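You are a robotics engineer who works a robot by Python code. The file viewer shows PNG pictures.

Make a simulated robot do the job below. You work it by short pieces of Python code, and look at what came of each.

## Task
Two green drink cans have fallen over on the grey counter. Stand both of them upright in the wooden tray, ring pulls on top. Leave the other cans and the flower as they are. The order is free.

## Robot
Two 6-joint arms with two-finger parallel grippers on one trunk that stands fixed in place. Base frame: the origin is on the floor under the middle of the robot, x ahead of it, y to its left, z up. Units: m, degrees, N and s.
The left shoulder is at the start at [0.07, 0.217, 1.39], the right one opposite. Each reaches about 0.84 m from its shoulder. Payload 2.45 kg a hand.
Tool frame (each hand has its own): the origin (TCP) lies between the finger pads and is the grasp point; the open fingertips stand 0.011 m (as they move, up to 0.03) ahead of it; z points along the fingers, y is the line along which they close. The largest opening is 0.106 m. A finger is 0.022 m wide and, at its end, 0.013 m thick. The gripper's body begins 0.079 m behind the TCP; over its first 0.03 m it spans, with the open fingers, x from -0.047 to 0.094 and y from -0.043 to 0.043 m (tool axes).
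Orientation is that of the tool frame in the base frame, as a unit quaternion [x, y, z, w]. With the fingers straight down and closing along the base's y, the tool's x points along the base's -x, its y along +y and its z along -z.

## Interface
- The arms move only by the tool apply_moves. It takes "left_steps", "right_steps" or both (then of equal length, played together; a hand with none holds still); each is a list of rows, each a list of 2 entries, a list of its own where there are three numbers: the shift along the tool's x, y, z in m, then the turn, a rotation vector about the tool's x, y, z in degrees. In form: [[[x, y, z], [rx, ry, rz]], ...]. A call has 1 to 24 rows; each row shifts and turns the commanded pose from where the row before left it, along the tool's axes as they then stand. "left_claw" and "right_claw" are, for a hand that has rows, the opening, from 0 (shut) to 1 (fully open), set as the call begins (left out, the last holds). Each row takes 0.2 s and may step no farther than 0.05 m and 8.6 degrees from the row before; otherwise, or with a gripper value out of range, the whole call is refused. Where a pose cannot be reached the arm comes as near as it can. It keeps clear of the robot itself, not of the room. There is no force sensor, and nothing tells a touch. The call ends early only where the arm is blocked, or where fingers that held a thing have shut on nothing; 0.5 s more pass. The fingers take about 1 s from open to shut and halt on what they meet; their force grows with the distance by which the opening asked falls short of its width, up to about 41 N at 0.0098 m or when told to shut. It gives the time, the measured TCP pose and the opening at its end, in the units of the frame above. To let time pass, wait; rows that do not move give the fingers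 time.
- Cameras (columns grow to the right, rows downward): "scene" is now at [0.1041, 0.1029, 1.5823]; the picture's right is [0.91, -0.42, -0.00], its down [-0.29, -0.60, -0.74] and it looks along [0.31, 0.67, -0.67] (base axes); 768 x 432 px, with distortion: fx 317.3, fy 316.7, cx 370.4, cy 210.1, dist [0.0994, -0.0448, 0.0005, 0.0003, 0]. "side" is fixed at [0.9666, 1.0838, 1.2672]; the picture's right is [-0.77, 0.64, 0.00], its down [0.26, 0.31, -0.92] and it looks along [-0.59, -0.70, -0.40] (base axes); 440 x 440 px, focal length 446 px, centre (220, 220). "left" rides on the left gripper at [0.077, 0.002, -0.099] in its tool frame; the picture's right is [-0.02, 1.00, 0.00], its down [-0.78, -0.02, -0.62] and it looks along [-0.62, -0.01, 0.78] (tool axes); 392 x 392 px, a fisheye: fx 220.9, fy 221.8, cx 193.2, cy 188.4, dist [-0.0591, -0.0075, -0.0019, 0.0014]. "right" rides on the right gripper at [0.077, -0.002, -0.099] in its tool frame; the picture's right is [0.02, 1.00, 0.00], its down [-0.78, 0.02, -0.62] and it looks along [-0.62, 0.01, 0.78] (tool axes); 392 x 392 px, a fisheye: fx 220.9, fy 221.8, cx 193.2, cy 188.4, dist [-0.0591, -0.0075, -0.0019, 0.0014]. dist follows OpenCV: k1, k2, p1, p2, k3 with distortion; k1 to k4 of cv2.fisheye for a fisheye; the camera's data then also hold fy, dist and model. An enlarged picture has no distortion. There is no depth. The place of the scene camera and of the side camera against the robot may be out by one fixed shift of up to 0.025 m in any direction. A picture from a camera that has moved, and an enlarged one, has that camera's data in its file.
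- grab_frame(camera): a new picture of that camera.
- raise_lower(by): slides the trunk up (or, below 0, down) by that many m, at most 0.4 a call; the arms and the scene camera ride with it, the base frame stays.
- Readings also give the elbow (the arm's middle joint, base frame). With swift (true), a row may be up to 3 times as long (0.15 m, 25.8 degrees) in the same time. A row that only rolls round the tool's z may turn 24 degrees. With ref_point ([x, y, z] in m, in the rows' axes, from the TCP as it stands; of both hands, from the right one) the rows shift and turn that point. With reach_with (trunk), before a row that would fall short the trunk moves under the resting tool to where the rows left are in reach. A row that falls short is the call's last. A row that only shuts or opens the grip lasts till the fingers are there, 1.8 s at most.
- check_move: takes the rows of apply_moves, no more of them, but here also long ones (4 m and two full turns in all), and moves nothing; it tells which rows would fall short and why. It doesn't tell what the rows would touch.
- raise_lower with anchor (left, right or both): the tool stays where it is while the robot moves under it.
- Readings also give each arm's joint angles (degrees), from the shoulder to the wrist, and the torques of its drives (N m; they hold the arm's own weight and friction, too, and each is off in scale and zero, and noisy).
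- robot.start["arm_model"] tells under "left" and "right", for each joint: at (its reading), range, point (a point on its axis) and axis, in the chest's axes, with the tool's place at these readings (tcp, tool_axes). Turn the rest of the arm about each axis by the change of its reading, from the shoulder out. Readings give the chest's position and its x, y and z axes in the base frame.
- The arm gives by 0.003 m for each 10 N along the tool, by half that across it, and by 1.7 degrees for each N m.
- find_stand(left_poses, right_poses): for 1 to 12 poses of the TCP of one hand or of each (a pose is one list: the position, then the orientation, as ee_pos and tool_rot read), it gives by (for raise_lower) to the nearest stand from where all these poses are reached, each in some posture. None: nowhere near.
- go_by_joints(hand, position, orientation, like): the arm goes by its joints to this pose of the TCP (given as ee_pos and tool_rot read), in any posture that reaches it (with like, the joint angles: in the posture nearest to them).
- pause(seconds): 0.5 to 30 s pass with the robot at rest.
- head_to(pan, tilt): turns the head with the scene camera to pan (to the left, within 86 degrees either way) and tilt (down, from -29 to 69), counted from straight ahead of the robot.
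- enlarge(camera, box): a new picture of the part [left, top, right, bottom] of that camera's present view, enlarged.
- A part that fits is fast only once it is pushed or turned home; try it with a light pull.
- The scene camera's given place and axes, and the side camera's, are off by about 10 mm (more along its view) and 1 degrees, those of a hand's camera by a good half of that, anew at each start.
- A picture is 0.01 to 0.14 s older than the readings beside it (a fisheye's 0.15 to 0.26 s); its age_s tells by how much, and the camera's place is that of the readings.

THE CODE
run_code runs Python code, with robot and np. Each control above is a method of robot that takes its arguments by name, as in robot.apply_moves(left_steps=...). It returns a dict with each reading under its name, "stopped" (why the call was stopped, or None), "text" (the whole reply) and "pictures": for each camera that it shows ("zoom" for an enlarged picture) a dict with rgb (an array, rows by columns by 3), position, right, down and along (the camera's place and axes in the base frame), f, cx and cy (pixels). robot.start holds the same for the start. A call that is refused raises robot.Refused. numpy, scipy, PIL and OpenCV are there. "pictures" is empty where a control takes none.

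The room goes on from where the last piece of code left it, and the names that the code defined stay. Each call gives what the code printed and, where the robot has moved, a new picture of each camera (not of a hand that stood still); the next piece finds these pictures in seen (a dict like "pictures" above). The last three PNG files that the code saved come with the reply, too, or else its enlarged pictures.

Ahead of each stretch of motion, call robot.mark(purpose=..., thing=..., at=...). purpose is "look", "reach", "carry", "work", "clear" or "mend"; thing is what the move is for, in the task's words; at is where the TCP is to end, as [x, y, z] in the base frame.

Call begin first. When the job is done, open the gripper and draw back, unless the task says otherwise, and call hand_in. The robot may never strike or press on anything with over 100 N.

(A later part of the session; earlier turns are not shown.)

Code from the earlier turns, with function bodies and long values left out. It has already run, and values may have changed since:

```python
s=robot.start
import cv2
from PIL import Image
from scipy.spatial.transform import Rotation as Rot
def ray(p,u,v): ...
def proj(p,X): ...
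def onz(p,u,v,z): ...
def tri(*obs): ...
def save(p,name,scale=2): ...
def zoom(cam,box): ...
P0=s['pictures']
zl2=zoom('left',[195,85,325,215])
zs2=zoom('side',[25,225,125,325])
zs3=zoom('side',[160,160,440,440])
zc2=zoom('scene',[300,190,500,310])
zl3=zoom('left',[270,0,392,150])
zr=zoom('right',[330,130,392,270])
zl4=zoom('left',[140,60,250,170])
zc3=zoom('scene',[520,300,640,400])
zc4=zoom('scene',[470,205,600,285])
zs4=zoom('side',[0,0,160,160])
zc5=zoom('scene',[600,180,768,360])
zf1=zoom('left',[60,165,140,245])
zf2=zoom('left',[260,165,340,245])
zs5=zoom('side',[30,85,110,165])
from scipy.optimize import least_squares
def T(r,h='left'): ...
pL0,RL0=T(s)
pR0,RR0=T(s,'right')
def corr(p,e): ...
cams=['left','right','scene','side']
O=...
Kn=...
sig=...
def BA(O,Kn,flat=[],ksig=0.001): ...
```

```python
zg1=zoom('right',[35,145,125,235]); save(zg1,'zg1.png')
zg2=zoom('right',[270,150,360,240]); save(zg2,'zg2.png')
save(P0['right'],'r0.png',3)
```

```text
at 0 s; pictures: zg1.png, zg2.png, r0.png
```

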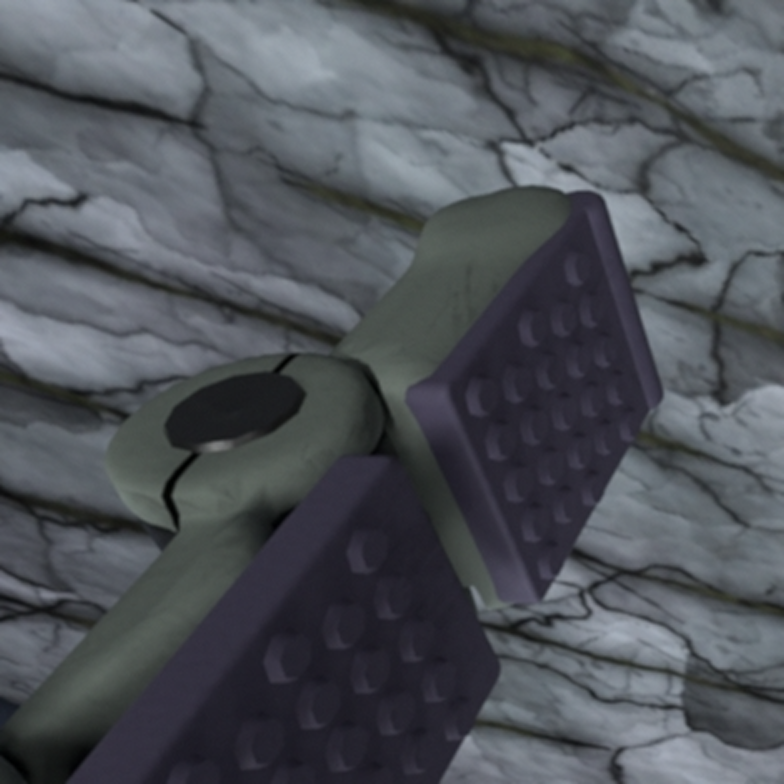

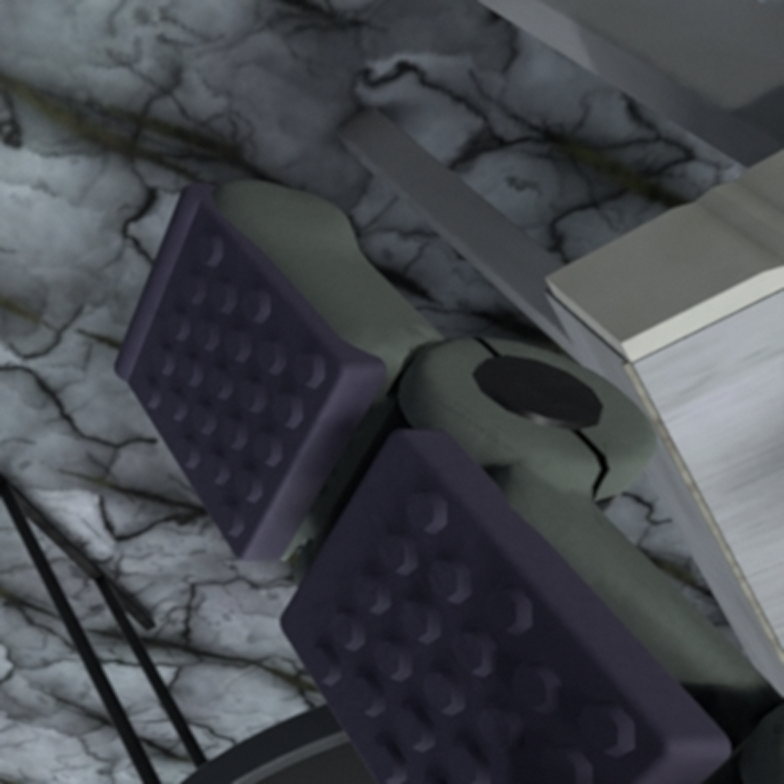

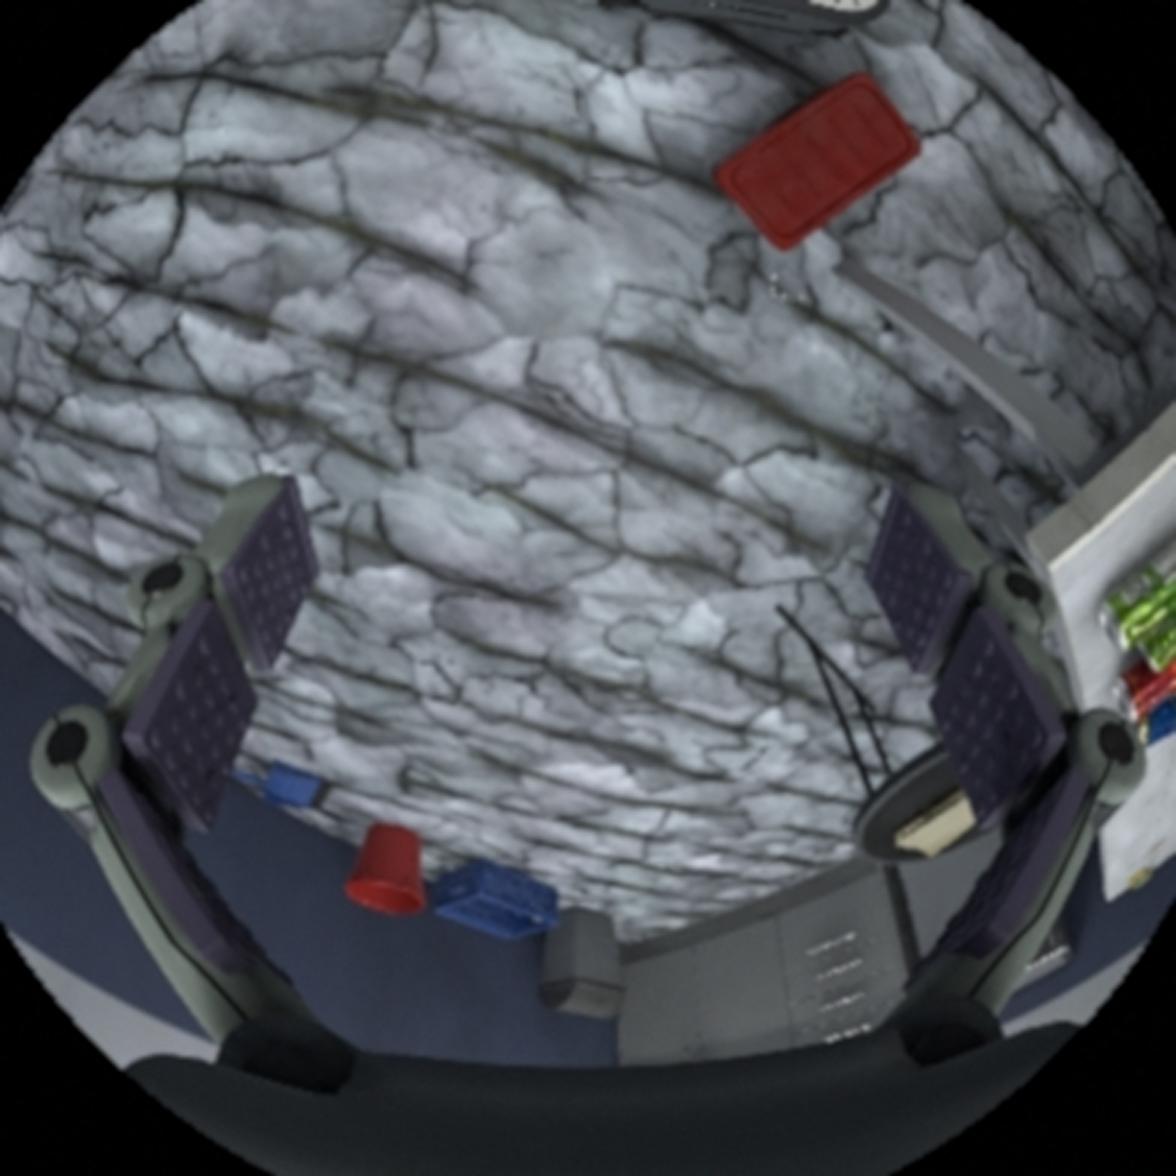

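```python
Kn2=Kn+[(pR0+RR0@[0.011,-0.053,0.011],[('right',zg1,601,193,2)]),
        (pR0+RR0@[-0.011,-0.053,0.011],[('right',zg1,663,397,2)]),
        (pR0+RR0@[0.011,0.053,0.011],[('right',zg2,189,185,2)]),
        (pR0+RR0@[-0.011,0.053,0.011],[('right',zg2,115,372,2)])]
sig['left']=sig['right']=[.006,.006,.009]+[np.radians(.55)]*3
O['corner'][2]=('right',zg2,622,342,2,2); O['cornerb'][1]=('right',zg2,548,278,2,2)
O['mat1']=[('left',P0['left'],493,179,3,3),('right',P0['right'],783,249,3,3)]
O['mat2']=[('left',P0['left'],418,126,3,3),('right',P0['right'],716,178,3,3)]
O['mat3']=[('left',P0['left'],641,46,3,3),('right',P0['right'],920,148,3,3)]
O['foot']=[('left',zl2,39,626,2,3),('right',P0['right'],781,606,3,3),('scene',zc3,825,375,1.5,3)]
E,Xs=BA(O,Kn2,flat=['C1b','corner','seam','edge2'],ksig=0.0007)

AM=s['arm_model']['left']
def fk(q,chest=None,allp=False):
    R=np.eye(3);t=np.zeros(3);pts=[]
    for i in range(7):
        ax=np.array(AM['axis'][i]);p=np.array(AM['point'][i])
        pts.append(R@p+t)
        if np.linalg.norm(ax)<.5: continue
        Ri=Rot.from_rotvec(ax/np.linalg.norm(ax)*np.radians(q[i]-AM['at'][i])).as_matrix()
        t=t+R@(p-Ri@p);R=R@Ri
    C=np.array(s['chest axes']).T;c=np.array(s['chest position'] if chest is None else chest)
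    p=C@(R@AM['tcp']+t)+c;Rt=C@R@np.array(AM['tool_axes']).T
    if allp: return p,Rt,[C@x+c for x in pts]
    return p,Rt
print(fk(s['left_joint angles']))
idx=[0,1,3,4,5,6]
lo=np.array(AM['range'])[idx,0];hi=np.array(AM['range'])[idx,1]
def ik(p,R,q0,dz=0):
    ch=np.array(s['chest position'])+[0,0,dz]
    def f(x):
        q=np.zeros(7);q[idx]=x;pp,RR=fk(q,ch)
        return np.r_[(pp-p)*1000,np.degrees(Rot.from_matrix(RR@R.T).as_rotvec())*3]
    so=least_squares(f,np.clip(np.array(q0,float)[idx],lo+.1,hi-.1),bounds=(lo,hi))
    q=np.zeros(7);q[idx]=so.x
    return q.round(1),round(float(np.linalg.norm(so.fun)),1)
```

```text
cost 11.020802146083705 max 2.12197579703549
left [ -5.1 -10.5  -1.3] [ 0.3  -0.2   0.08]
right [-5.  -1.1 19.1] [ 0.16 -0.04  0.1 ]
scene [6.5 5.4 9.1] [-0.19 -0.77 -0.53]
side [-8.5 17.4  1.6] [ 0.4  -0.77  0.42]
C1t [0.6594 0.5749 0.8441] [2.4 4.1 2.7] [[-1.0, 1.0], [4.0, -2.0], [2.0, 1.0]]
C1b [0.661  0.5762 0.7976] [2.6 4.2 3. ] [[-0.0, 0.0], [0.0, -0.0]]
C2t [0.3728 0.8536 0.8419] [4.  7.2 4.1] [[-0.0, 0.0], [-0.0, -0.0]]
C0t [0.4757 0.3834 0.84  ] [2.3 2.8 3.6] [[0.0, -0.0], [-0.0, 0.0]]
corner [0.7052 0.14   0.7977] [2.1 1.4 3. ] [[0.0, -0.0], [0.0, 0.0], [0.0, -0.0]]
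cornerb [0.7052 0.1398 0.7596] [2.5 1.7 3.5] [[1.0, -1.0], [-0.0, -0.0]]
stem [0.6388 0.7577 0.8296] [2.8 5.9 3.1] [[1.0, -1.0], [-1.0, -1.0], [-1.0, 0.0]]
orange [0.8054 0.5005 0.8502] [3.7 4.  3.7] [[-0.0, 1.0], [0.0, 1.0]]
caneA [0.7437 0.2471 0.8455] [5.2 1.6 7.4] [[-0.0, -0.0], [-0.0, 0.0]]
caneA2 [0.7468 0.2521 0.85  ] [5.6 1.7 7.8] [[-0.0, -0.0], [-0.0, 0.0]]
Atop [0.6656 0.3374 0.8282] [1.9 2.  2.8] [[-0.0, 0.0], [1.0, 0.0]]
Btop [0.6745 0.3994 0.8235] [2.1 2.5 2.8] [[1.0, -1.0], [-2.0, 0.0]]
Abot [0.7512 0.2391 0.8262] [4.  3.4 4.9] [[1.0, -7.0], [-0.0, 2.0]]
R1top [0.7658 0.4594 0.8299] [2.6 3.  2.8] [[-1.0, 1.0], [5.0, 1.0], [1.0, -1.0]]
seam [0.8232 0.2575 0.7977] [3.4 1.8 3. ] [[1.0, -0.0], [0.0, 1.0]]
edge2 [1.0425 0.4731 0.7977] [6.2 3.8 3. ] [[-1.0, -0.0], [-0.0, -1.0]]
mat1 [0.6212 0.0841 0.1503] [ 6.6  5.1 19.6] [[-0.0, 0.0], [0.0, -0.0]]
mat2 [ 0.5207 -0.0245  0.1448] [ 6.4  5.  19.7] [[-0.0, 1.0], [0.0, -1.0]]
mat3 [0.4033 0.3053 0.1387] [ 6.7  7.3 21. ] [[0.0, -0.0], [-0.0, 0.0]]
foot [1.4297 0.2554 0.0272] [27.7  7.3 32.8] [[-1.0, 0.0], [-0.0, 1.0], [-0.0, 0.0]]
(array([0.63744994, 0.21704993, 1.05649482]), array([[-1.00002401,  0.00129655,  0.00170128],
       [ 0.00129447,  0.99999898,  0.00164479],
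       [-0.00170019,  0.00163905, -1.00002297]]))
at 0 s; pictures: none, as the robot has not moved
```

```python
cl=corr(zl2,E['left'])
def fitcyl(edges,zc0,init):
    # edges: list of (pic,u,v); horizontal cylinder lying on z=zc0
    def f(x):
        c=np.array([x[0],init[1],zc0+x[2]]);a=np.array([np.cos(x[1]),np.sin(x[1]),0]);r=[]
        for p,u,v in edges:
            o,d=ray(p,u,v);n=np.cross(d,a);n/=np.linalg.norm(n);r.append((abs((c-o)@n)-x[2])*1000)
        return r
    so=least_squares(f,[init[0],np.radians(init[2]),0.026],x_scale=0.01);x=so.x
    return np.array([x[0],init[1],zc0+x[2]]),np.array([np.cos(x[1]),np.sin(x[1]),0]),x[2],so.fun.round(1)
ZC=0.798
cA,aA,rA,fA=fitcyl([(cl,u/2,v/2) for u,v in[(42,441),(289,251),(165,343),(128,552),(398,366),(262,460)]],ZC,(0.707,0.29,131))
cB,aB,rB,fB=fitcyl([(cl,u/2,v/2) for u,v in[(286,550),(462,301),(370,428),(402,613),(608,378),(500,503)]],ZC,(0.73,0.37,152))
cR,aR,rR,fR=fitcyl([(cl,u/2,v/2) for u,v in[(300,648),(570,492),(372,765),(670,613)]],ZC,(0.81,0.40,130))
for c,a,r,f in[(cA,aA,rA,fA),(cB,aB,rB,fB),(cR,aR,rR,fR)]: print(c.round(4),np.degrees(np.arctan2(a[1],a[0])).round(1),round(r,4),f)
def along(p,u,v,c,a,dz):
    return float((onz(p,u,v,c[2]+dz)-c)@a)
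print('A ends',along(cl,350/2,208/2,cA,aA,0),along(cl,436/2,331/2,cA,aA,0),along(cl,66/2,524/2,cA,aA,0.021))
print('B ends',along(cl,507/2,250/2,cB,aB,0),along(cl,639/2,325/2,cB,aB,0),along(cl,316/2,613/2,cB,aB,0.021))
cs=corr(zs3,E['side']);cc=corr(zc2,E['scene']);c3=corr(zl3,E['left'])
print('C3t',onz(cs,719/2,264/2,0.842))
for z in (0.80,0.805,0.81):
    print(z,'floor corners',onz(cc,938/1.5,336/1.5,z).round(3),onz(cc,324/1.5,181/1.5,z).round(3),onz(cs,130/2,301/2,z).round(3),onz(cs,700/2,317/2,z).round(3))
print('inner top',onz(cc,950/1.5,294/1.5,.843).round(3),onz(cc,320/1.5,140/1.5,.843).round(3),onz(cs,129/2,255/2,.843).round(3),onz(cs,706/2,269/2,.843).round(3))
up=np.array([0,0,1.])
def hd(deg): return np.array([np.cos(np.radians(deg)),np.sin(np.radians(deg)),0])
def Rgrasp(a,th):
    t=np.radians(th);z=-np.cos(t)*up-np.sin(t)*a;x=np.cos(t)*a-np.sin(t)*up
    return np.stack([x,np.cross(z,x),z],1)
def Rplace(h,th): return Rgrasp(hd(h),th-90)
q0=s['left_joint angles']
for dz in (0,-0.1,-0.15,-0.2,-0.25):
  for th in (25,35):
    print('dz',dz,'th',th,'A',ik(cA+[0,0,.01],Rgrasp(aA,th),q0,dz),'B',ik(cB+[0,0,.01],Rgrasp(aB,th),q0,dz))
    for h in (135,110,90):
        print('    place',h,ik(np.array([0.40,0.66,0.89]),Rplace(h,th),q0,dz),ik(np.array([0.48,0.57,0.89]),Rplace(h,th),q0,dz))
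```

```text
[0.7092 0.29   0.824 ] 129.9 0.026 [-0.1 -0.5  0.6  0.1 -0.2  0.1]
[0.7386 0.37   0.8238] 155.5 0.0258 [-0.9  0.4  0.5 -0.9  0.6  0.3]
[0.8163 0.4    0.8268] 129.6 0.0288 [ 0.1 -0.1  0.1 -0.1]
A ends 0.0642748795395334 0.06637917933248022 -0.06596558058265578
B ends 0.07183857697600125 0.06955621138911165 -0.0619492391522642
C3t [0.1920058  0.66360812 0.842     ]
0.8 floor corners [0.651 0.581 0.8  ] [0.376 0.847 0.8  ] [0.468 0.389 0.8  ] [0.193 0.656 0.8  ]
0.805 floor corners [0.647 0.578 0.805] [0.374 0.842 0.805] [0.474 0.397 0.805] [0.201 0.661 0.805]
0.81 floor corners [0.644 0.574 0.81 ] [0.372 0.837 0.81 ] [0.479 0.405 0.81 ] [0.21  0.666 0.81 ]
inner top [0.645 0.576 0.843] [0.372 0.84  0.843] [0.477 0.403 0.843] [0.207 0.663 0.843]
dz 0 th 25 A (array([ 50.3,  10.4,   0. ,  10.9,  34.1, -41.5, -76.2]), 56.2) B (array([ 49.9,  13.9,   0. ,  10.9,  31.1, -32.3, -52.5]), 73.0)
    place 135 (array([ 41.9,  26.7,   0. ,  10.9, -38. , -76.6, -55.9]), 43.8) (array([ 47.1,  17.7,   0. ,  10.9, -41.2, -81.7, -52.4]), 58.7)
    place 110 (array([ 37.9,  24.6,   0. ,  10.9, -50.6, -67.2, -59.3]), 1.9) (array([ 43.2,  15.5,   0. ,  10.9, -54.2, -73.1, -58.1]), 17.6)
    place 90 (array([  7.8,  28.7,   0. ,  53.6, -41.1, -64.5, -74. ]), 0.0) (array([ 22.2,  16.4,   0. ,  42.3, -54.4, -69. , -72.8]), 0.0)
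dz 0 th 35 A (array([ 48.5,  12.1,   0. ,  10.9,  48.8, -40.2, -86.6]), 55.3) B (array([ 48. ,  14.8,   0. ,  10.9,  45.9, -28.4, -64.2]), 66.8)
    place 135 (array([ 43.3,  28.8,   0. ,  10.9, -29.8, -74.4, -59.1]), 30.4) (array([ 48.4,  19.6,   0. ,  10.9, -33.7, -79.4, -54.3]), 43.8)
    place 110 (array([ 25.2,  28.6,   0. ,  35.6, -30.5, -72.8, -73. ]), 0.0) (array([ 45.3,  17.4,   0. ,  10.9, -44.9, -71.1, -63.3]), 5.0)
    place 90 (array([  5.1,  33.3,   0. ,  60.2, -24.1, -65.4, -82.5]), 0.0) (array([ 18.9,  19.8,   0. ,  52.1, -38.6, -70.3, -82.7]), 0.0)
dz -0.1 th 25 A (array([ 59.3,  12.3,   0. ,  10.9,  31.7, -56.7, -73.2]), 20.0) B (array([ 58.6,  15.9,   0. ,  10.9,  28.4, -46. , -50.5]), 33.5)
    place 135 (array([ 50.1,  28.7,   0. ,  10.9, -41.8, -89. , -62.5]), 9.7) (array([ 54.7,  18.8,   0. ,  10.9, -44.8, -94.2, -58.5]), 26.3)
    place 110 (array([ 16.1,  32.4,   0. ,  60.5, -33.2, -90.2, -79.9]), 0.0) (array([ 31.6,  18.2,   0. ,  46.8, -48.4, -92.5, -77.8]), 0.0)
    place 90 (array([ -2.2,  39.8,   0. ,  79.5, -25.7, -79.6, -83.5]), 0.0) (array([ 13.3,  21.6,   0. ,  72.1, -44.2, -82.7, -89.7]), 0.0)
dz -0.1 th 35 A (array([ 57.1,  14.6,   0. ,  10.9,  45.6, -55. , -82.3]), 17.0) B (array([ 56.4,  17.5,   0. ,  10.9,  42.1, -41.7, -60.5]), 24.1)
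    place 135 (array([ 45.6,  31.5,   0. ,  21.8, -30. , -91.8, -68. ]), 0.0) (array([ 56.6,  20.8,   0. ,  10.9, -37. , -92.5, -60.1]), 13.1)
    place 110 (array([ 14. ,  37.3,   0. ,  66. , -18.4, -91.6, -82.4]), 0.0) (array([ 28.9,  21.7,   0. ,  55.5, -35.6, -94.4, -82.5]), 0.0)
    place 90 (array([ -3.4,  46. ,   0. ,  82.5,  -9.1, -80.7, -86. ]), 0.0) (array([ 13.2,  25.9,   0. ,  76.3, -29.7, -85.6, -94.1]), 0.0)
dz -0.15 th 25 A (array([ 64. ,  13. ,   0. ,  10.9,  30.2, -64.1, -71.5]), 7.1) B (array([ 63.4,  16.8,   0. ,  10.9,  26.7, -53.3, -49.2]), 19.5)
    place 135 (array([  44.2,   30.7,    0. ,   28.1,  -39.4, -100.1,  -71.1]), 0.0) (array([ 58.8,  19.4,   0. ,  10.9, -46.9, -99.8, -62. ]), 12.9)
    place 110 (array([ 13.7,  36.8,   0. ,  70.8, -28.9, -97. , -84.6]), 0.0) (array([ 29. ,  20.2,   0. ,  59.3, -47.1, -98.9, -85.7]), 0.0)
    place 90 (array([ -5. ,  47.1,   0. ,  88.3, -18. , -86.3, -84.9]), 0.0) (array([ 12.5,  24.6,   0. ,  81.3, -40.7, -88.6, -95.7]), 0.0)
dz -0.15 th 35 A (array([ 61.7,  15.6,   0. ,  10.9,  43.6, -62.4, -79.8]), 3.0) B (array([ 61.2,  18.7,   0. ,  10.9,  39.6, -49.1, -58.3]), 8.6)
    place 135 (array([  37.3,   34.9,    0. ,   42.4,  -25.3, -103.7,  -74.8]), 0.0) (array([ 61. ,  21.5,   0. ,  10.9, -39. , -98.3, -63.4]), 0.8)
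    place 110 (array([ 12.4,  42.2,   0. ,  74.7, -13.7, -98.5, -85.1]), 0.0) (array([  27.9,   23.9,    0. ,   65.3,  -34.2, -101.2,  -88.2]), 0.0)
    place 90 (array([ -6.2,  54.5,   0. ,  90.2,  -0.6, -86.6, -84.9]), 0.0) (array([ 13.1,  29.3,   0. ,  84.3, -26.2, -92.4, -98.3]), 0.0)
dz -0.2 th 25 A (array([ 61.6,  13.8,   0. ,  24.4,  29.3, -75.7, -66.3]), 0.0) B (array([ 68.4,  17.4,   0. ,  10.9,  24.9, -60.3, -47.9]), 8.9)
    place 135 (array([  38.9,   33.7,    0. ,   44.4,  -37.3, -108.9,  -79.1]), 0.0) (array([  63.1,   20.1,    0. ,   10.9,  -49.3, -104.8,  -65.9]), 1.3)
    place 110 (array([  13. ,   41.4,    0. ,   78.5,  -25. , -103.1,  -88.7]), 0.0) (array([  28.8,   22.2,    0. ,   68. ,  -46.6, -104.1,  -92.6]), 0.0)
    place 90 (array([ -7.3,  56.1,   0. ,  95.3,  -9. , -92.2, -84.2]), 0.0) (array([  13.2,   27.8,    0. ,   88.5,  -37.7,  -94.3, -101.1]), 0.0)
dz -0.2 th 35 A (array([ 54.1,  16.9,   0. ,  33.6,  42.2, -74.5, -69. ]), 0.0) B (array([ 58.3,  19.9,   0. ,  25. ,  36.8, -60.5, -50.8]), 0.0)
    place 135 (array([  35.7,   37.9,    0. ,   52.5,  -23.9, -111.1,  -79.8]), 0.0) (array([  51.4,   23.3,    0. ,   36.2,  -37.7, -111.3,  -74.1]), 0.0)
    place 110 (array([  12.4,   47.2,    0. ,   81.2,   -9.3, -104.6,  -87.4]), 0.0) (array([  28.7,   26.1,    0. ,   72.3,  -33.6, -107.1,  -93.7]), 0.0)
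    place 90 (array([ -9.1,  65.4,   0. ,  96.2,  10. , -90.9, -81.4]), 0.0) (array([  14.5,   32.7,    0. ,   90.4,  -23.2,  -98.7, -102.2]), 0.0)
dz -0.25 th 25 A (array([ 59.8,  14.5,   0. ,  36.4,  29.3, -84.9, -61.5]), 0.0) B (array([ 73.3,  17.9,   0. ,  10.9,  23. , -66.6, -46.6]), 1.5)
    place 135 (array([  38.2,   36.3,    0. ,   53.2,  -37.6, -114.6,  -85.8]), 0.0) (array([  54.8,   21.6,    0. ,   34.2,  -50.4, -114.9,  -78.6]), 0.0)
    place 110 (array([  13.8,   46.1,    0. ,   84.3,  -21.5, -108.4,  -92.5]), 0.0) (array([  30.2,   24.1,    0. ,   74.3,  -46.9, -108.5,  -99.2]), 0.0)
    place 90 (array([ -9.8,  67.8,   0. , 100.8,   2.5, -96.6, -80.6]), 0.0) (array([  15.3,   31. ,    0. ,   94. ,  -35.2,  -99.7, -106.2]), 0.0)
dz -0.25 th 35 A (array([ 53.4,  17.8,   0. ,  43.4,  41.7, -81.8, -63.1]), 0.0) B (array([ 55.8,  21.1,   0. ,  38. ,  35.4, -69.5, -44.3]), 0.0)
    place 135 (array([  38.2,   39.7,    0. ,   56. ,  -25.9, -115. ,  -84.9]), 6.7) (array([  54.9,   24. ,    0. ,   38.1,  -40.9, -115. ,  -79.1]), 8.2)
    place 110 (array([  13.8,   52. ,    0. ,   85.8,   -5.3, -110. ,  -89.9]), 0.0) (array([  31.1,   28. ,    0. ,   77.3,  -34. , -112.1,  -99.2]), 0.0)
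    place 90 (array([-16.6,  84.3,   0. , 100.7,  27.7, -90. , -71.2]), 0.0) (array([  17.3,   35.9,    0. ,   94.9,  -20.7, -104.5, -106.1]), 0.0)
at 0 s; pictures: none, as the robot has not moved
```

```python
def ontool(p,u,v,x,pose=(pL0,RL0)):
    o,d=ray(corr(p,E['left']),u,v);o=pose[1].T@(o-pose[0]);d=pose[1].T@d
    return (o+d*(x-o[0])/d[0]).round(4)
print('knuckle c',ontool(zf1,228/2,419/2,.014),ontool(zf2,537/2,384/2,.014))
print('knuckle out',ontool(zf1,108/2,462/2,.011),ontool(zf2,655/2,430/2,.011))
print('pad back',ontool(zf1,436/2,385/2,.011),ontool(zf2,335/2,357/2,.011))
print('tip out',ontool(zf1,387/2,200/2,.009),ontool(zf2,370/2,180/2,.009))
print('knuckle2',ontool(P0['left'],162/3,772/3,.014),ontool(P0['left'],1036/3,756/3,.014),ontool(P0['left'],130/3,785/3,.011))
print('pivot',ontool(P0['left'],362/3,1000/3,.011),ontool(P0['left'],855/3,992/3,.011))
def fingerpts(w):
    tip=0.011+0.019*(1-((max(w-0.015,0))/0.091)**2)
    pts=[]
    for sg in(-1,1):
        for x in(-.011,0,.011):
            for dz in np.linspace(0,0.065,14):
                for t in(0,.013): pts.append([x,sg*(w/2+t),tip-dz])
        for x in(-.014,0,.014):
            for kz in(0.031,0.065):
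                for an in np.linspace(-np.pi/2,np.pi/2,7): pts.append([x,sg*(w/2+.0105+.0085*np.cos(an)),tip-kz+.0085*np.sin(an)])
    return np.array(pts)
def dcan(P,c,a,r,h):
    d=P-c;t=d@a;rad=np.linalg.norm(d-np.outer(t,a),axis=1)-r;ax=np.abs(t)-h
    return np.where((rad>0)&(ax>0),np.hypot(rad,ax),np.maximum(rad,ax)).min()
mA=cA.copy();mB=cB+0.0045*aB;mR=cR+0.005*aR
for nm,m,a,others in(('A',mA,aA,[(mB,aB,.026,.066)]),('B',mB,aB,[(mR,aR,.029,.074)])):
  for off in(-0.015,-0.008,0,0.01,0.018):
    out=[]
    for w in(0.066,0.07,0.075):
        R=Rgrasp(a,35);p=m+off*a-0.013*R[:,2];P=fingerpts(w)@R.T+p
        out.append(round(min(dcan(P,*o) for o in others)*1000,1))
    print(nm,off,out,'lowest',(fingerpts(.052)@R.T+p)[:,2].min().round(4))
for h in(100,110,120):
  for xy in((0.40,0.65),(0.42,0.66),(0.48,0.57),(0.50,0.585)):
    for z in (0.875,0.96):
        q,e=ik(np.array([*xy,z]),Rplace(h,35),q0,-0.21);pts=fk(q,np.array(s['chest position'])+[0,0,-.21],True)[2]
        print(h,xy,z,q,e,'elbow',pts[3].round(3),'wrist',pts[5].round(3))
```

```text
knuckle c [ 0.014  -0.0641 -0.0207] [ 0.014   0.0637 -0.0213]
knuckle out [ 0.011  -0.0728 -0.0214] [ 0.011   0.072  -0.0228]
pad back [ 0.011  -0.054  -0.0146] [ 0.011   0.0538 -0.015 ]
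tip out [ 0.009  -0.0674  0.0093] [0.009  0.0676 0.0092]
knuckle2 [ 0.014  -0.0654 -0.0518] [ 0.014   0.0642 -0.0521] [ 0.011  -0.0738 -0.0537]
pivot [ 0.011  -0.0282 -0.0787] [ 0.011   0.0275 -0.0793]
A -0.015 [np.float64(9.7), np.float64(7.9), np.float64(5.8)] lowest 0.8064
A -0.008 [np.float64(6.8), np.float64(5.0), np.float64(3.0)] lowest 0.8064
A 0 [np.float64(3.5), np.float64(1.8), np.float64(-0.2)] lowest 0.8064
A 0.01 [np.float64(-0.6), np.float64(-2.3), np.float64(-4.1)] lowest 0.8064
A 0.018 [np.float64(-3.9), np.float64(-5.4), np.float64(-7.1)] lowest 0.8064
B -0.015 [np.float64(-2.1), np.float64(-3.8), np.float64(-5.8)] lowest 0.8062
B -0.008 [np.float64(0.9), np.float64(-0.8), np.float64(-2.8)] lowest 0.8062
B 0 [np.float64(4.3), np.float64(2.7), np.float64(0.6)] lowest 0.8062
B 0.01 [np.float64(8.7), np.float64(7.0), np.float64(5.0)] lowest 0.8062
B 0.018 [np.float64(12.1), np.float64(10.5), np.float64(8.4)] lowest 0.8062
100 (0.4, 0.65) 0.875 [   2.5   52.7    0.    90.5   -2.2 -100.1  -86.3] 0.0 elbow [0.108 0.453 1.002] wrist [0.431 0.475 1.   ]
100 (0.4, 0.65) 0.96 [   3.9   65.     0.    97.5   10.2 -107.8  -86.1] 0.0 elbow [0.109 0.486 1.057] wrist [0.431 0.475 1.085]
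100 (0.42, 0.66) 0.875 [  9.   48.4   0.   84.3  -7.5 -97.7 -91. ] 0.0 elbow [0.131 0.439 0.99 ] wrist [0.451 0.485 1.   ]
100 (0.42, 0.66) 0.96 [  11.8   57.3    0.    91.5    0.7 -106.4  -94.2] 0.0 elbow [0.132 0.467 1.029] wrist [0.451 0.485 1.084]
100 (0.48, 0.57) 0.875 [  21.4   28.4    0.    81.5  -29.5 -102.6  -98.2] 0.0 elbow [0.194 0.358 0.948] wrist [0.511 0.395 0.999]
100 (0.48, 0.57) 0.96 [  26.5   32.2    0.    88.8  -28.4 -111.5 -106.8] 0.0 elbow [0.209 0.375 0.969] wrist [0.511 0.395 1.084]
100 (0.5, 0.585) 0.875 [ 26.5  27.7   0.   73.9 -30.7 -98.9 -98.6] 0.0 elbow [0.214 0.355 0.958] wrist [0.531 0.41  0.999]
100 (0.5, 0.585) 0.96 [  31.2   31.1    0.    81.5  -29.9 -107.5 -107.3] 0.0 elbow [0.228 0.37  0.978] wrist [0.531 0.41  1.085]
110 (0.4, 0.65) 0.875 [  11.8   46.     0.    82.3  -10.3 -105.5  -87. ] 0.0 elbow [0.142 0.431 0.984] wrist [0.461 0.483 1.   ]
110 (0.4, 0.65) 0.96 [  15.1   53.8    0.    89.5   -4.2 -114.4  -91.5] 0.0 elbow [0.145 0.457 1.019] wrist [0.461 0.483 1.084]
110 (0.42, 0.66) 0.875 [  18.    42.7    0.    75.4  -15.1 -102.3  -90.1] 0.0 elbow [0.166 0.419 0.982] wrist [0.481 0.493 0.999]
110 (0.42, 0.66) 0.96 [  21.7   48.9    0.    83.   -11.2 -111.3  -96.3] 0.0 elbow [0.17  0.441 1.01 ] wrist [0.481 0.493 1.085]
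110 (0.48, 0.57) 0.875 [  28.6   25.9    0.    71.7  -33.7 -106.5  -93.1] 0.0 elbow [0.225 0.347 0.96 ] wrist [0.541 0.403 1.   ]
110 (0.48, 0.57) 0.96 [  33.2   28.9    0.    79.4  -34.6 -114.7 -102.7] 0.0 elbow [0.238 0.361 0.979] wrist [0.541 0.403 1.085]
110 (0.5, 0.585) 0.875 [  34.3   25.3    0.    62.8  -35.1 -102.3  -92.7] 0.0 elbow [0.246 0.344 0.975] wrist [0.561 0.418 0.999]
110 (0.5, 0.585) 0.96 [  38.3   28.     0.    71.2  -36.  -110.5 -102.2] 0.0 elbow [0.257 0.356 0.993] wrist [0.561 0.418 1.085]
120 (0.4, 0.65) 0.875 [  20.5   41.5    0.    72.6  -16.7 -109.3  -85.2] 0.0 elbow [0.176 0.414 0.982] wrist [0.489 0.496 0.999]
120 (0.4, 0.65) 0.96 [  23.6   46.9    0.    79.6  -15.3 -115.   -91.9] 12.8 elbow [0.179 0.434 1.006] wrist [0.489 0.498 1.076]
120 (0.42, 0.66) 0.875 [  27.    38.7    0.    64.7  -21.3 -105.5  -87.1] 0.0 elbow [0.202 0.403 0.987] wrist [0.509 0.506 0.999]
120 (0.42, 0.66) 0.96 [  30.5   43.5    0.    72.9  -20.4 -114.3  -95. ] 0.0 elbow [0.205 0.422 1.01 ] wrist [0.509 0.506 1.085]
120 (0.48, 0.57) 0.875 [  36.4   24.3    0.    60.   -36.2 -109.5  -86.6] 0.0 elbow [0.255 0.339 0.98 ] wrist [0.569 0.416 1.   ]
120 (0.48, 0.57) 0.96 [  40.1   26.2    0.    67.4  -40.2 -115.   -96.4] 10.6 elbow [0.265 0.348 0.995] wrist [0.571 0.415 1.076]
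120 (0.5, 0.585) 0.875 [  43.5   23.7    0.    48.6  -37.9 -104.4  -85.2] 0.0 elbow [0.279 0.336 1.003] wrist [0.589 0.431 1.   ]
120 (0.5, 0.585) 0.96 [  46.1   26.     0.    58.9  -40.  -112.9  -95.4] 0.0 elbow [0.284 0.347 1.017] wrist [0.589 0.431 1.085]
at 0 s; pictures: none, as the robot has not moved
```

```python
from scipy.spatial.transform import Slerp
def rows_from(poses,start):
    p,R=start;rows=[]
    for p2,R2 in poses:
        rows.append([(R.T@(p2-p)).tolist(),np.degrees(Rot.from_matrix(R.T@R2).as_rotvec()).tolist()]);p,R=p2,R2
    return rows
def slerp(R0,R1,t): return R0@Rot.from_rotvec(t*Rot.from_matrix(R0.T@R1).as_rotvec()).as_matrix()
def line(a,b,step=0.03,dstep=7,ease=True):
    d=np.linalg.norm(b[0]-a[0]);an=np.degrees(Rot.from_matrix(a[1].T@b[1]).magnitude())
    n=max(1,int(np.ceil(max(d/step,an/dstep)*(1.25 if ease else 1))))
    ts=np.arange(1,n+1)/n
    if ease: ts=0.5*ts+0.5*(3*ts**2-2*ts**3)
    return [(a[0]+t*(b[0]-a[0]),slerp(a[1],b[1],t)) for t in ts]
def show(r):
    print({k:r[k] for k in('t','stopped','left_ee_pos','left_tool_rot','left_grip_width','left_joint angles','left_joint torques','left_elbow','chest position') if k in r})
def err(r,goal):
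    p,R=T(r);print('err mm',((p-goal[0])*1000).round(1),'deg',np.degrees(Rot.from_matrix(R@goal[1].T).as_rotvec()).round(2))
RA=Rgrasp(aA,35);gA=mA-0.010*aA-0.013*RA[:,2]
goal=(gA+[0,0,0.062+0.21],RA)
rows=rows_from(line((pL0,RL0),goal,dstep=8),(pL0,RL0))
ck=robot.check_move(left_steps=rows);print(len(rows),ck['text'])
print(gA,ik(goal[0],RA,q0,0))
```

```text
10 every row is in reach
[0.71080679 0.28804751 0.83466754] (array([ 54.5,  17.9,   0. ,  45.6,  41.3, -84.4, -61.2]), 0.0)
at 0 s; pictures: scene, side
```

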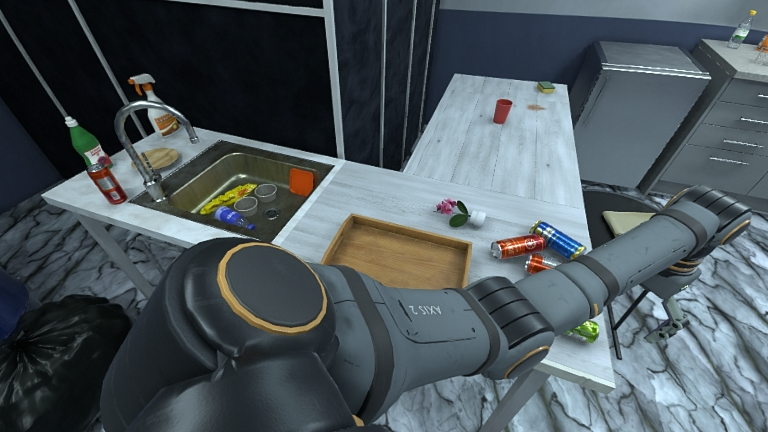

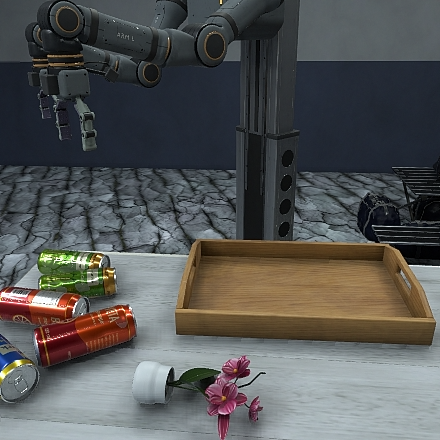

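```python
robot.mark(purpose='reach',thing='first green drink can',at=gA.round(3).tolist())
r=robot.apply_moves(left_steps=rows,left_claw=0.068/0.106);show(r);err(r,goal)
r1=r
pic1=robot.grab_frame(camera='left')['pictures']['left']
if r['stopped'] is None and np.linalg.norm(T(r)[0]-goal[0])<0.006:
    r=robot.raise_lower(by=-0.21);show(r)
```

```text
{'t': 3.2, 'stopped': None, 'left_ee_pos': [0.7103, 0.2884, 1.1089], 'left_tool_rot': [0.404, 0.863, -0.128, 0.275], 'left_grip_width': 0.0681, 'left_joint angles': [52.6, 18.3, 0.0, 49.7, 42.1, -85.6, -59.8], 'left_joint torques': [19.65, 3.86, 0.57, 9.24, 0.65, 0.4, -0.16], 'left_elbow': [0.3109, 0.3089, 1.2452], 'chest position': [0.0052, 0.0004, 1.3893]}
err mm [-0.5  0.4  2.2] deg [-0.2  -0.26 -0.01]
{'t': 6.5, 'stopped': None, 'left_ee_pos': [0.7073, 0.2869, 0.8986], 'left_tool_rot': [0.403, 0.863, -0.128, 0.276], 'left_grip_width': 0.0681, 'left_joint angles': [52.6, 18.3, 0.0, 49.5, 42.1, -85.6, -59.8], 'left_joint torques': [19.59, 4.79, 0.4, 9.17, 0.73, 0.41, -0.1], 'left_elbow': [0.3131, 0.3114, 1.0347], 'chest position': [0.0045, 0.0018, 1.1803]}
at 7 s; pictures: scene, right, left, side
```

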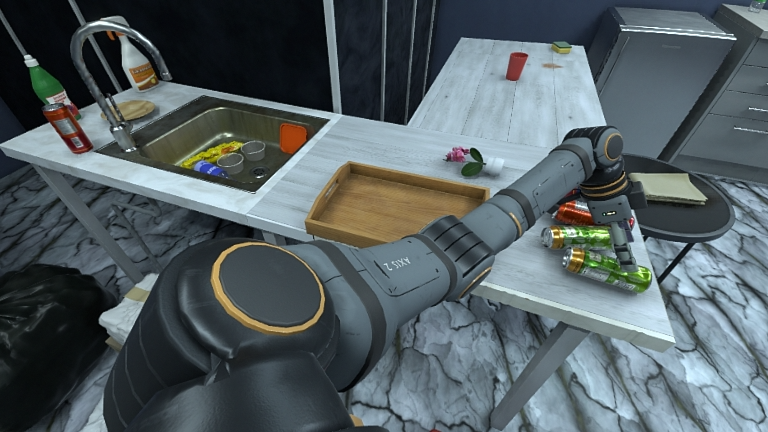

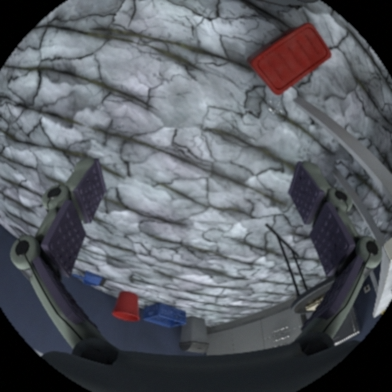

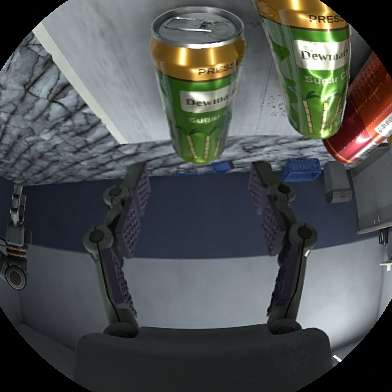

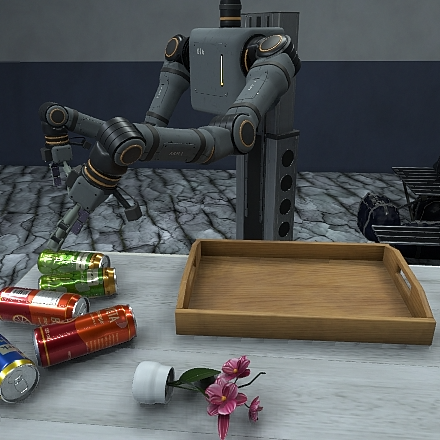

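```python
r2=r;P2=dict(seen)
def circ(c,a,rad,n=60):
    u=np.cross(a,[0.3,0.2,1]);u/=np.linalg.norm(u);v=np.cross(a,u);t=np.linspace(0,2*np.pi,n)
    return c+rad*(np.outer(np.cos(t),u)+np.outer(np.sin(t),v))
def canlines(m,a,rad=0.026,h=0.066):
    return [circ(m+h*a,a,rad*.92),circ(m+(h-.012)*a,a,rad),circ(m,a,rad),circ(m-(h-.006)*a,a,rad)]
def overlay(p,cam,lines,name,sc=2):
    q=corr(p,E[cam]);im=cv2.resize(np.ascontiguousarray(p['rgb']),None,fx=sc,fy=sc,interpolation=cv2.INTER_CUBIC)
    for L in lines:
        uv=proj(q,L)*sc
        if len(uv)==1: cv2.circle(im,tuple(int(x) for x in uv[0]),3,(255,0,255),1)
        else: cv2.polylines(im,[uv.astype(np.int32)],False,(255,0,255),1)
    Image.fromarray(im).save(name)
z2a=zoom('left',[110,0,290,180]);overlay(z2a,'left',canlines(mA,aA)+canlines(mB,aB)+[[Xs['corner']],[Xs['seam']]],'a.png',2.5)
z2b=zoom('left',[220,0,392,172]);overlay(z2b,'left',canlines(mA,aA)+canlines(mB,aB)+canlines(mR,aR,.029,.074)+[[Xs['seam']]],'b.png',2.5)
z2c=zoom('scene',[520,190,690,360]);overlay(z2c,'scene',canlines(mA,aA)+canlines(mB,aB)+[[Xs['corner']],[Xs['seam']]],'c.png',1.5)
```

```text
at 7 s; pictures: a.png, b.png, c.png
```

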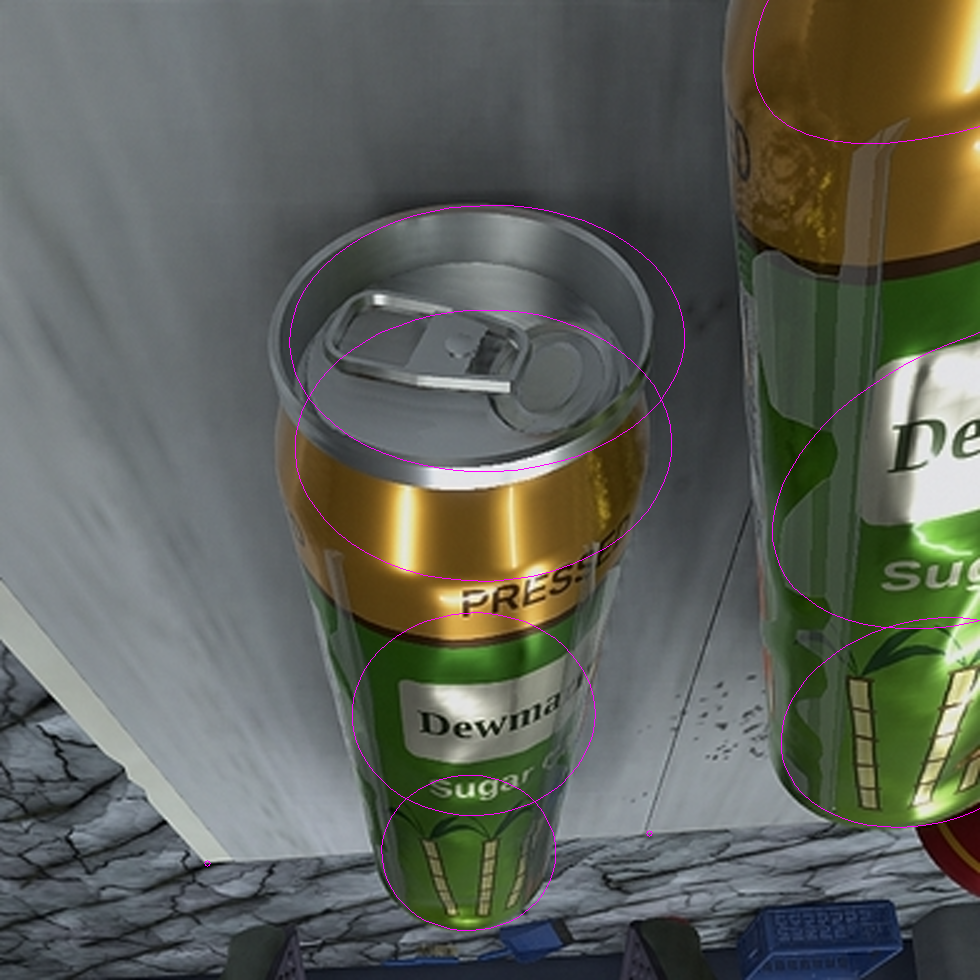

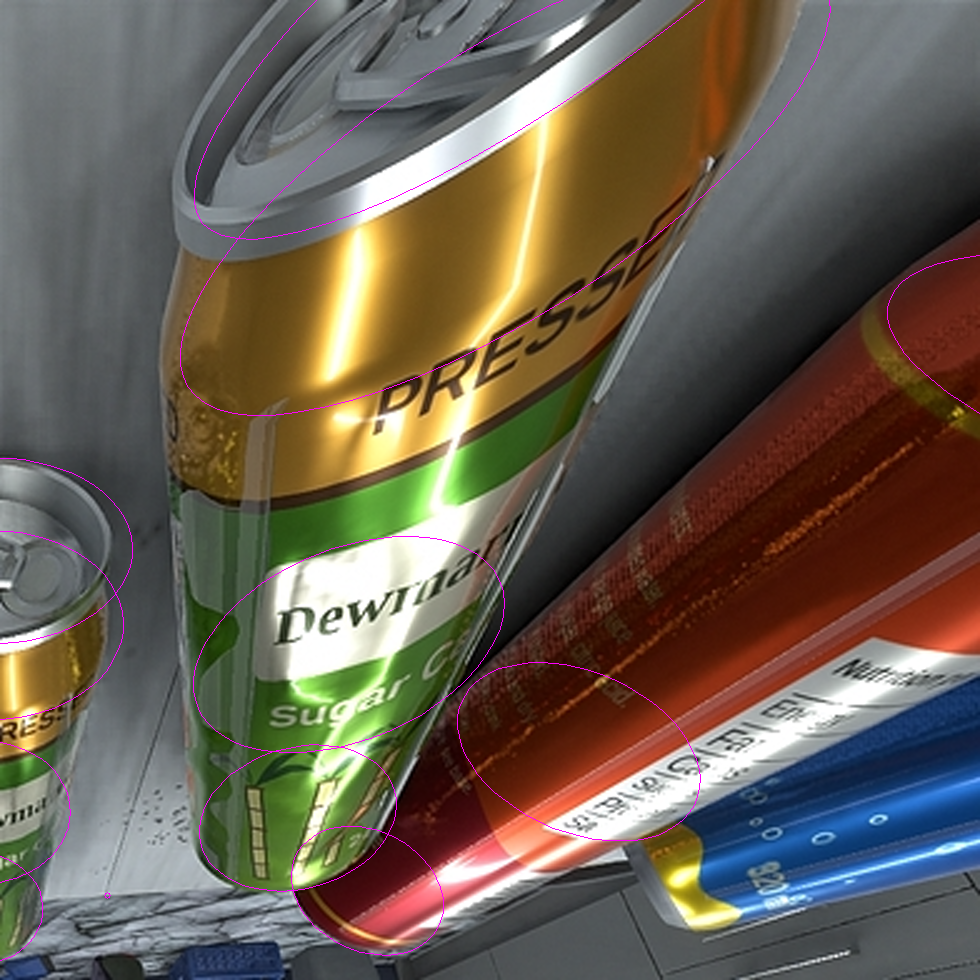

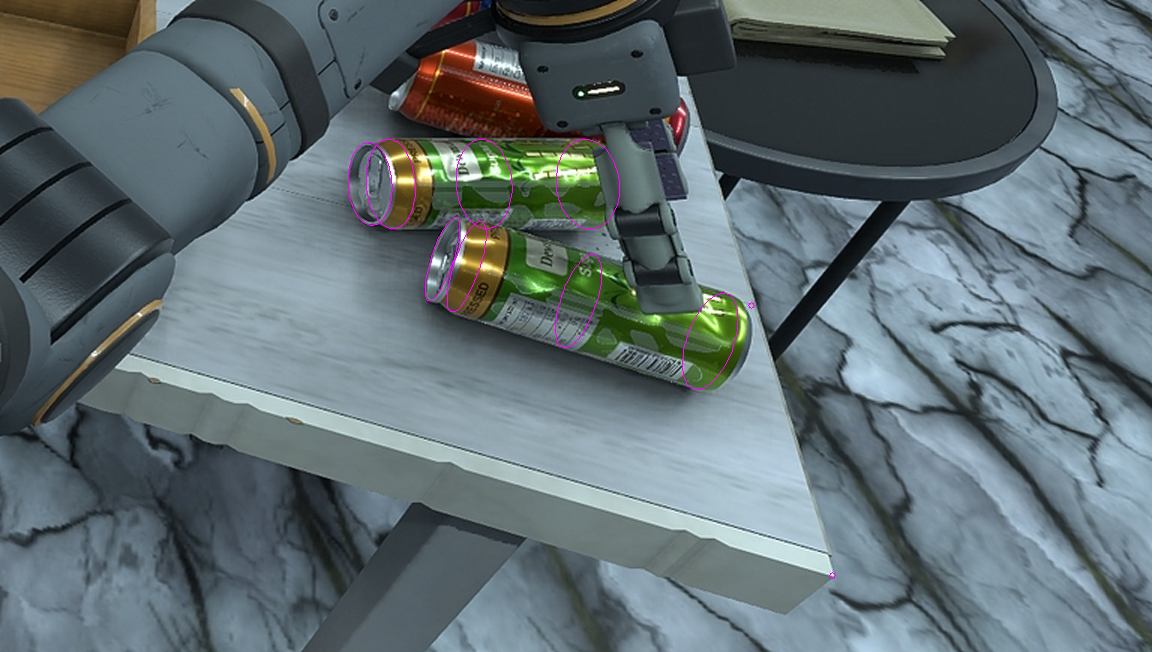

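```python
aA=hd(130.7);mA=mA-0.002*hd(40.7);aB=hd(155.9);mB=mB-0.0018*hd(65.9)
RA=Rgrasp(aA,35);gA=mA-0.010*aA-0.013*RA[:,2]-0.001*hd(40.7)
goal=(gA,RA)
rows=rows_from(line(T(r),goal,step=0.016),T(r))
ck=robot.check_move(left_steps=rows);print(len(rows),ck['text'])
if 'every row is in reach' in ck['text']:
    robot.mark(purpose='reach',thing='first green drink can',at=gA.round(3).tolist())
    r=robot.apply_moves(left_steps=rows);show(r);err(r,goal)
    save(zoom('scene',[520,190,690,360]),'c.png',1.5);save(zoom('side',[20,190,150,320]),'b.png')
```

```text
5 every row is in reach
{'t': 8.7, 'stopped': None, 'left_ee_pos': [0.7094, 0.2877, 0.8345], 'left_tool_rot': [0.397, 0.868, -0.123, 0.271], 'left_grip_width': 0.0681, 'left_joint angles': [51.8, 16.9, 0.0, 40.1, 41.3, -77.2, -64.9], 'left_joint torques': [20.98, 3.92, 0.54, 8.74, 0.55, 0.5, -0.15], 'left_elbow': [0.3084, 0.303, 1.0263], 'chest position': [0.0047, 0.0017, 1.1803]}
err mm [ 0.8  1.6 -0.2] deg [0.34 0.17 0.17]
at 9 s; pictures: scene, left, side, c.png, b.png
```

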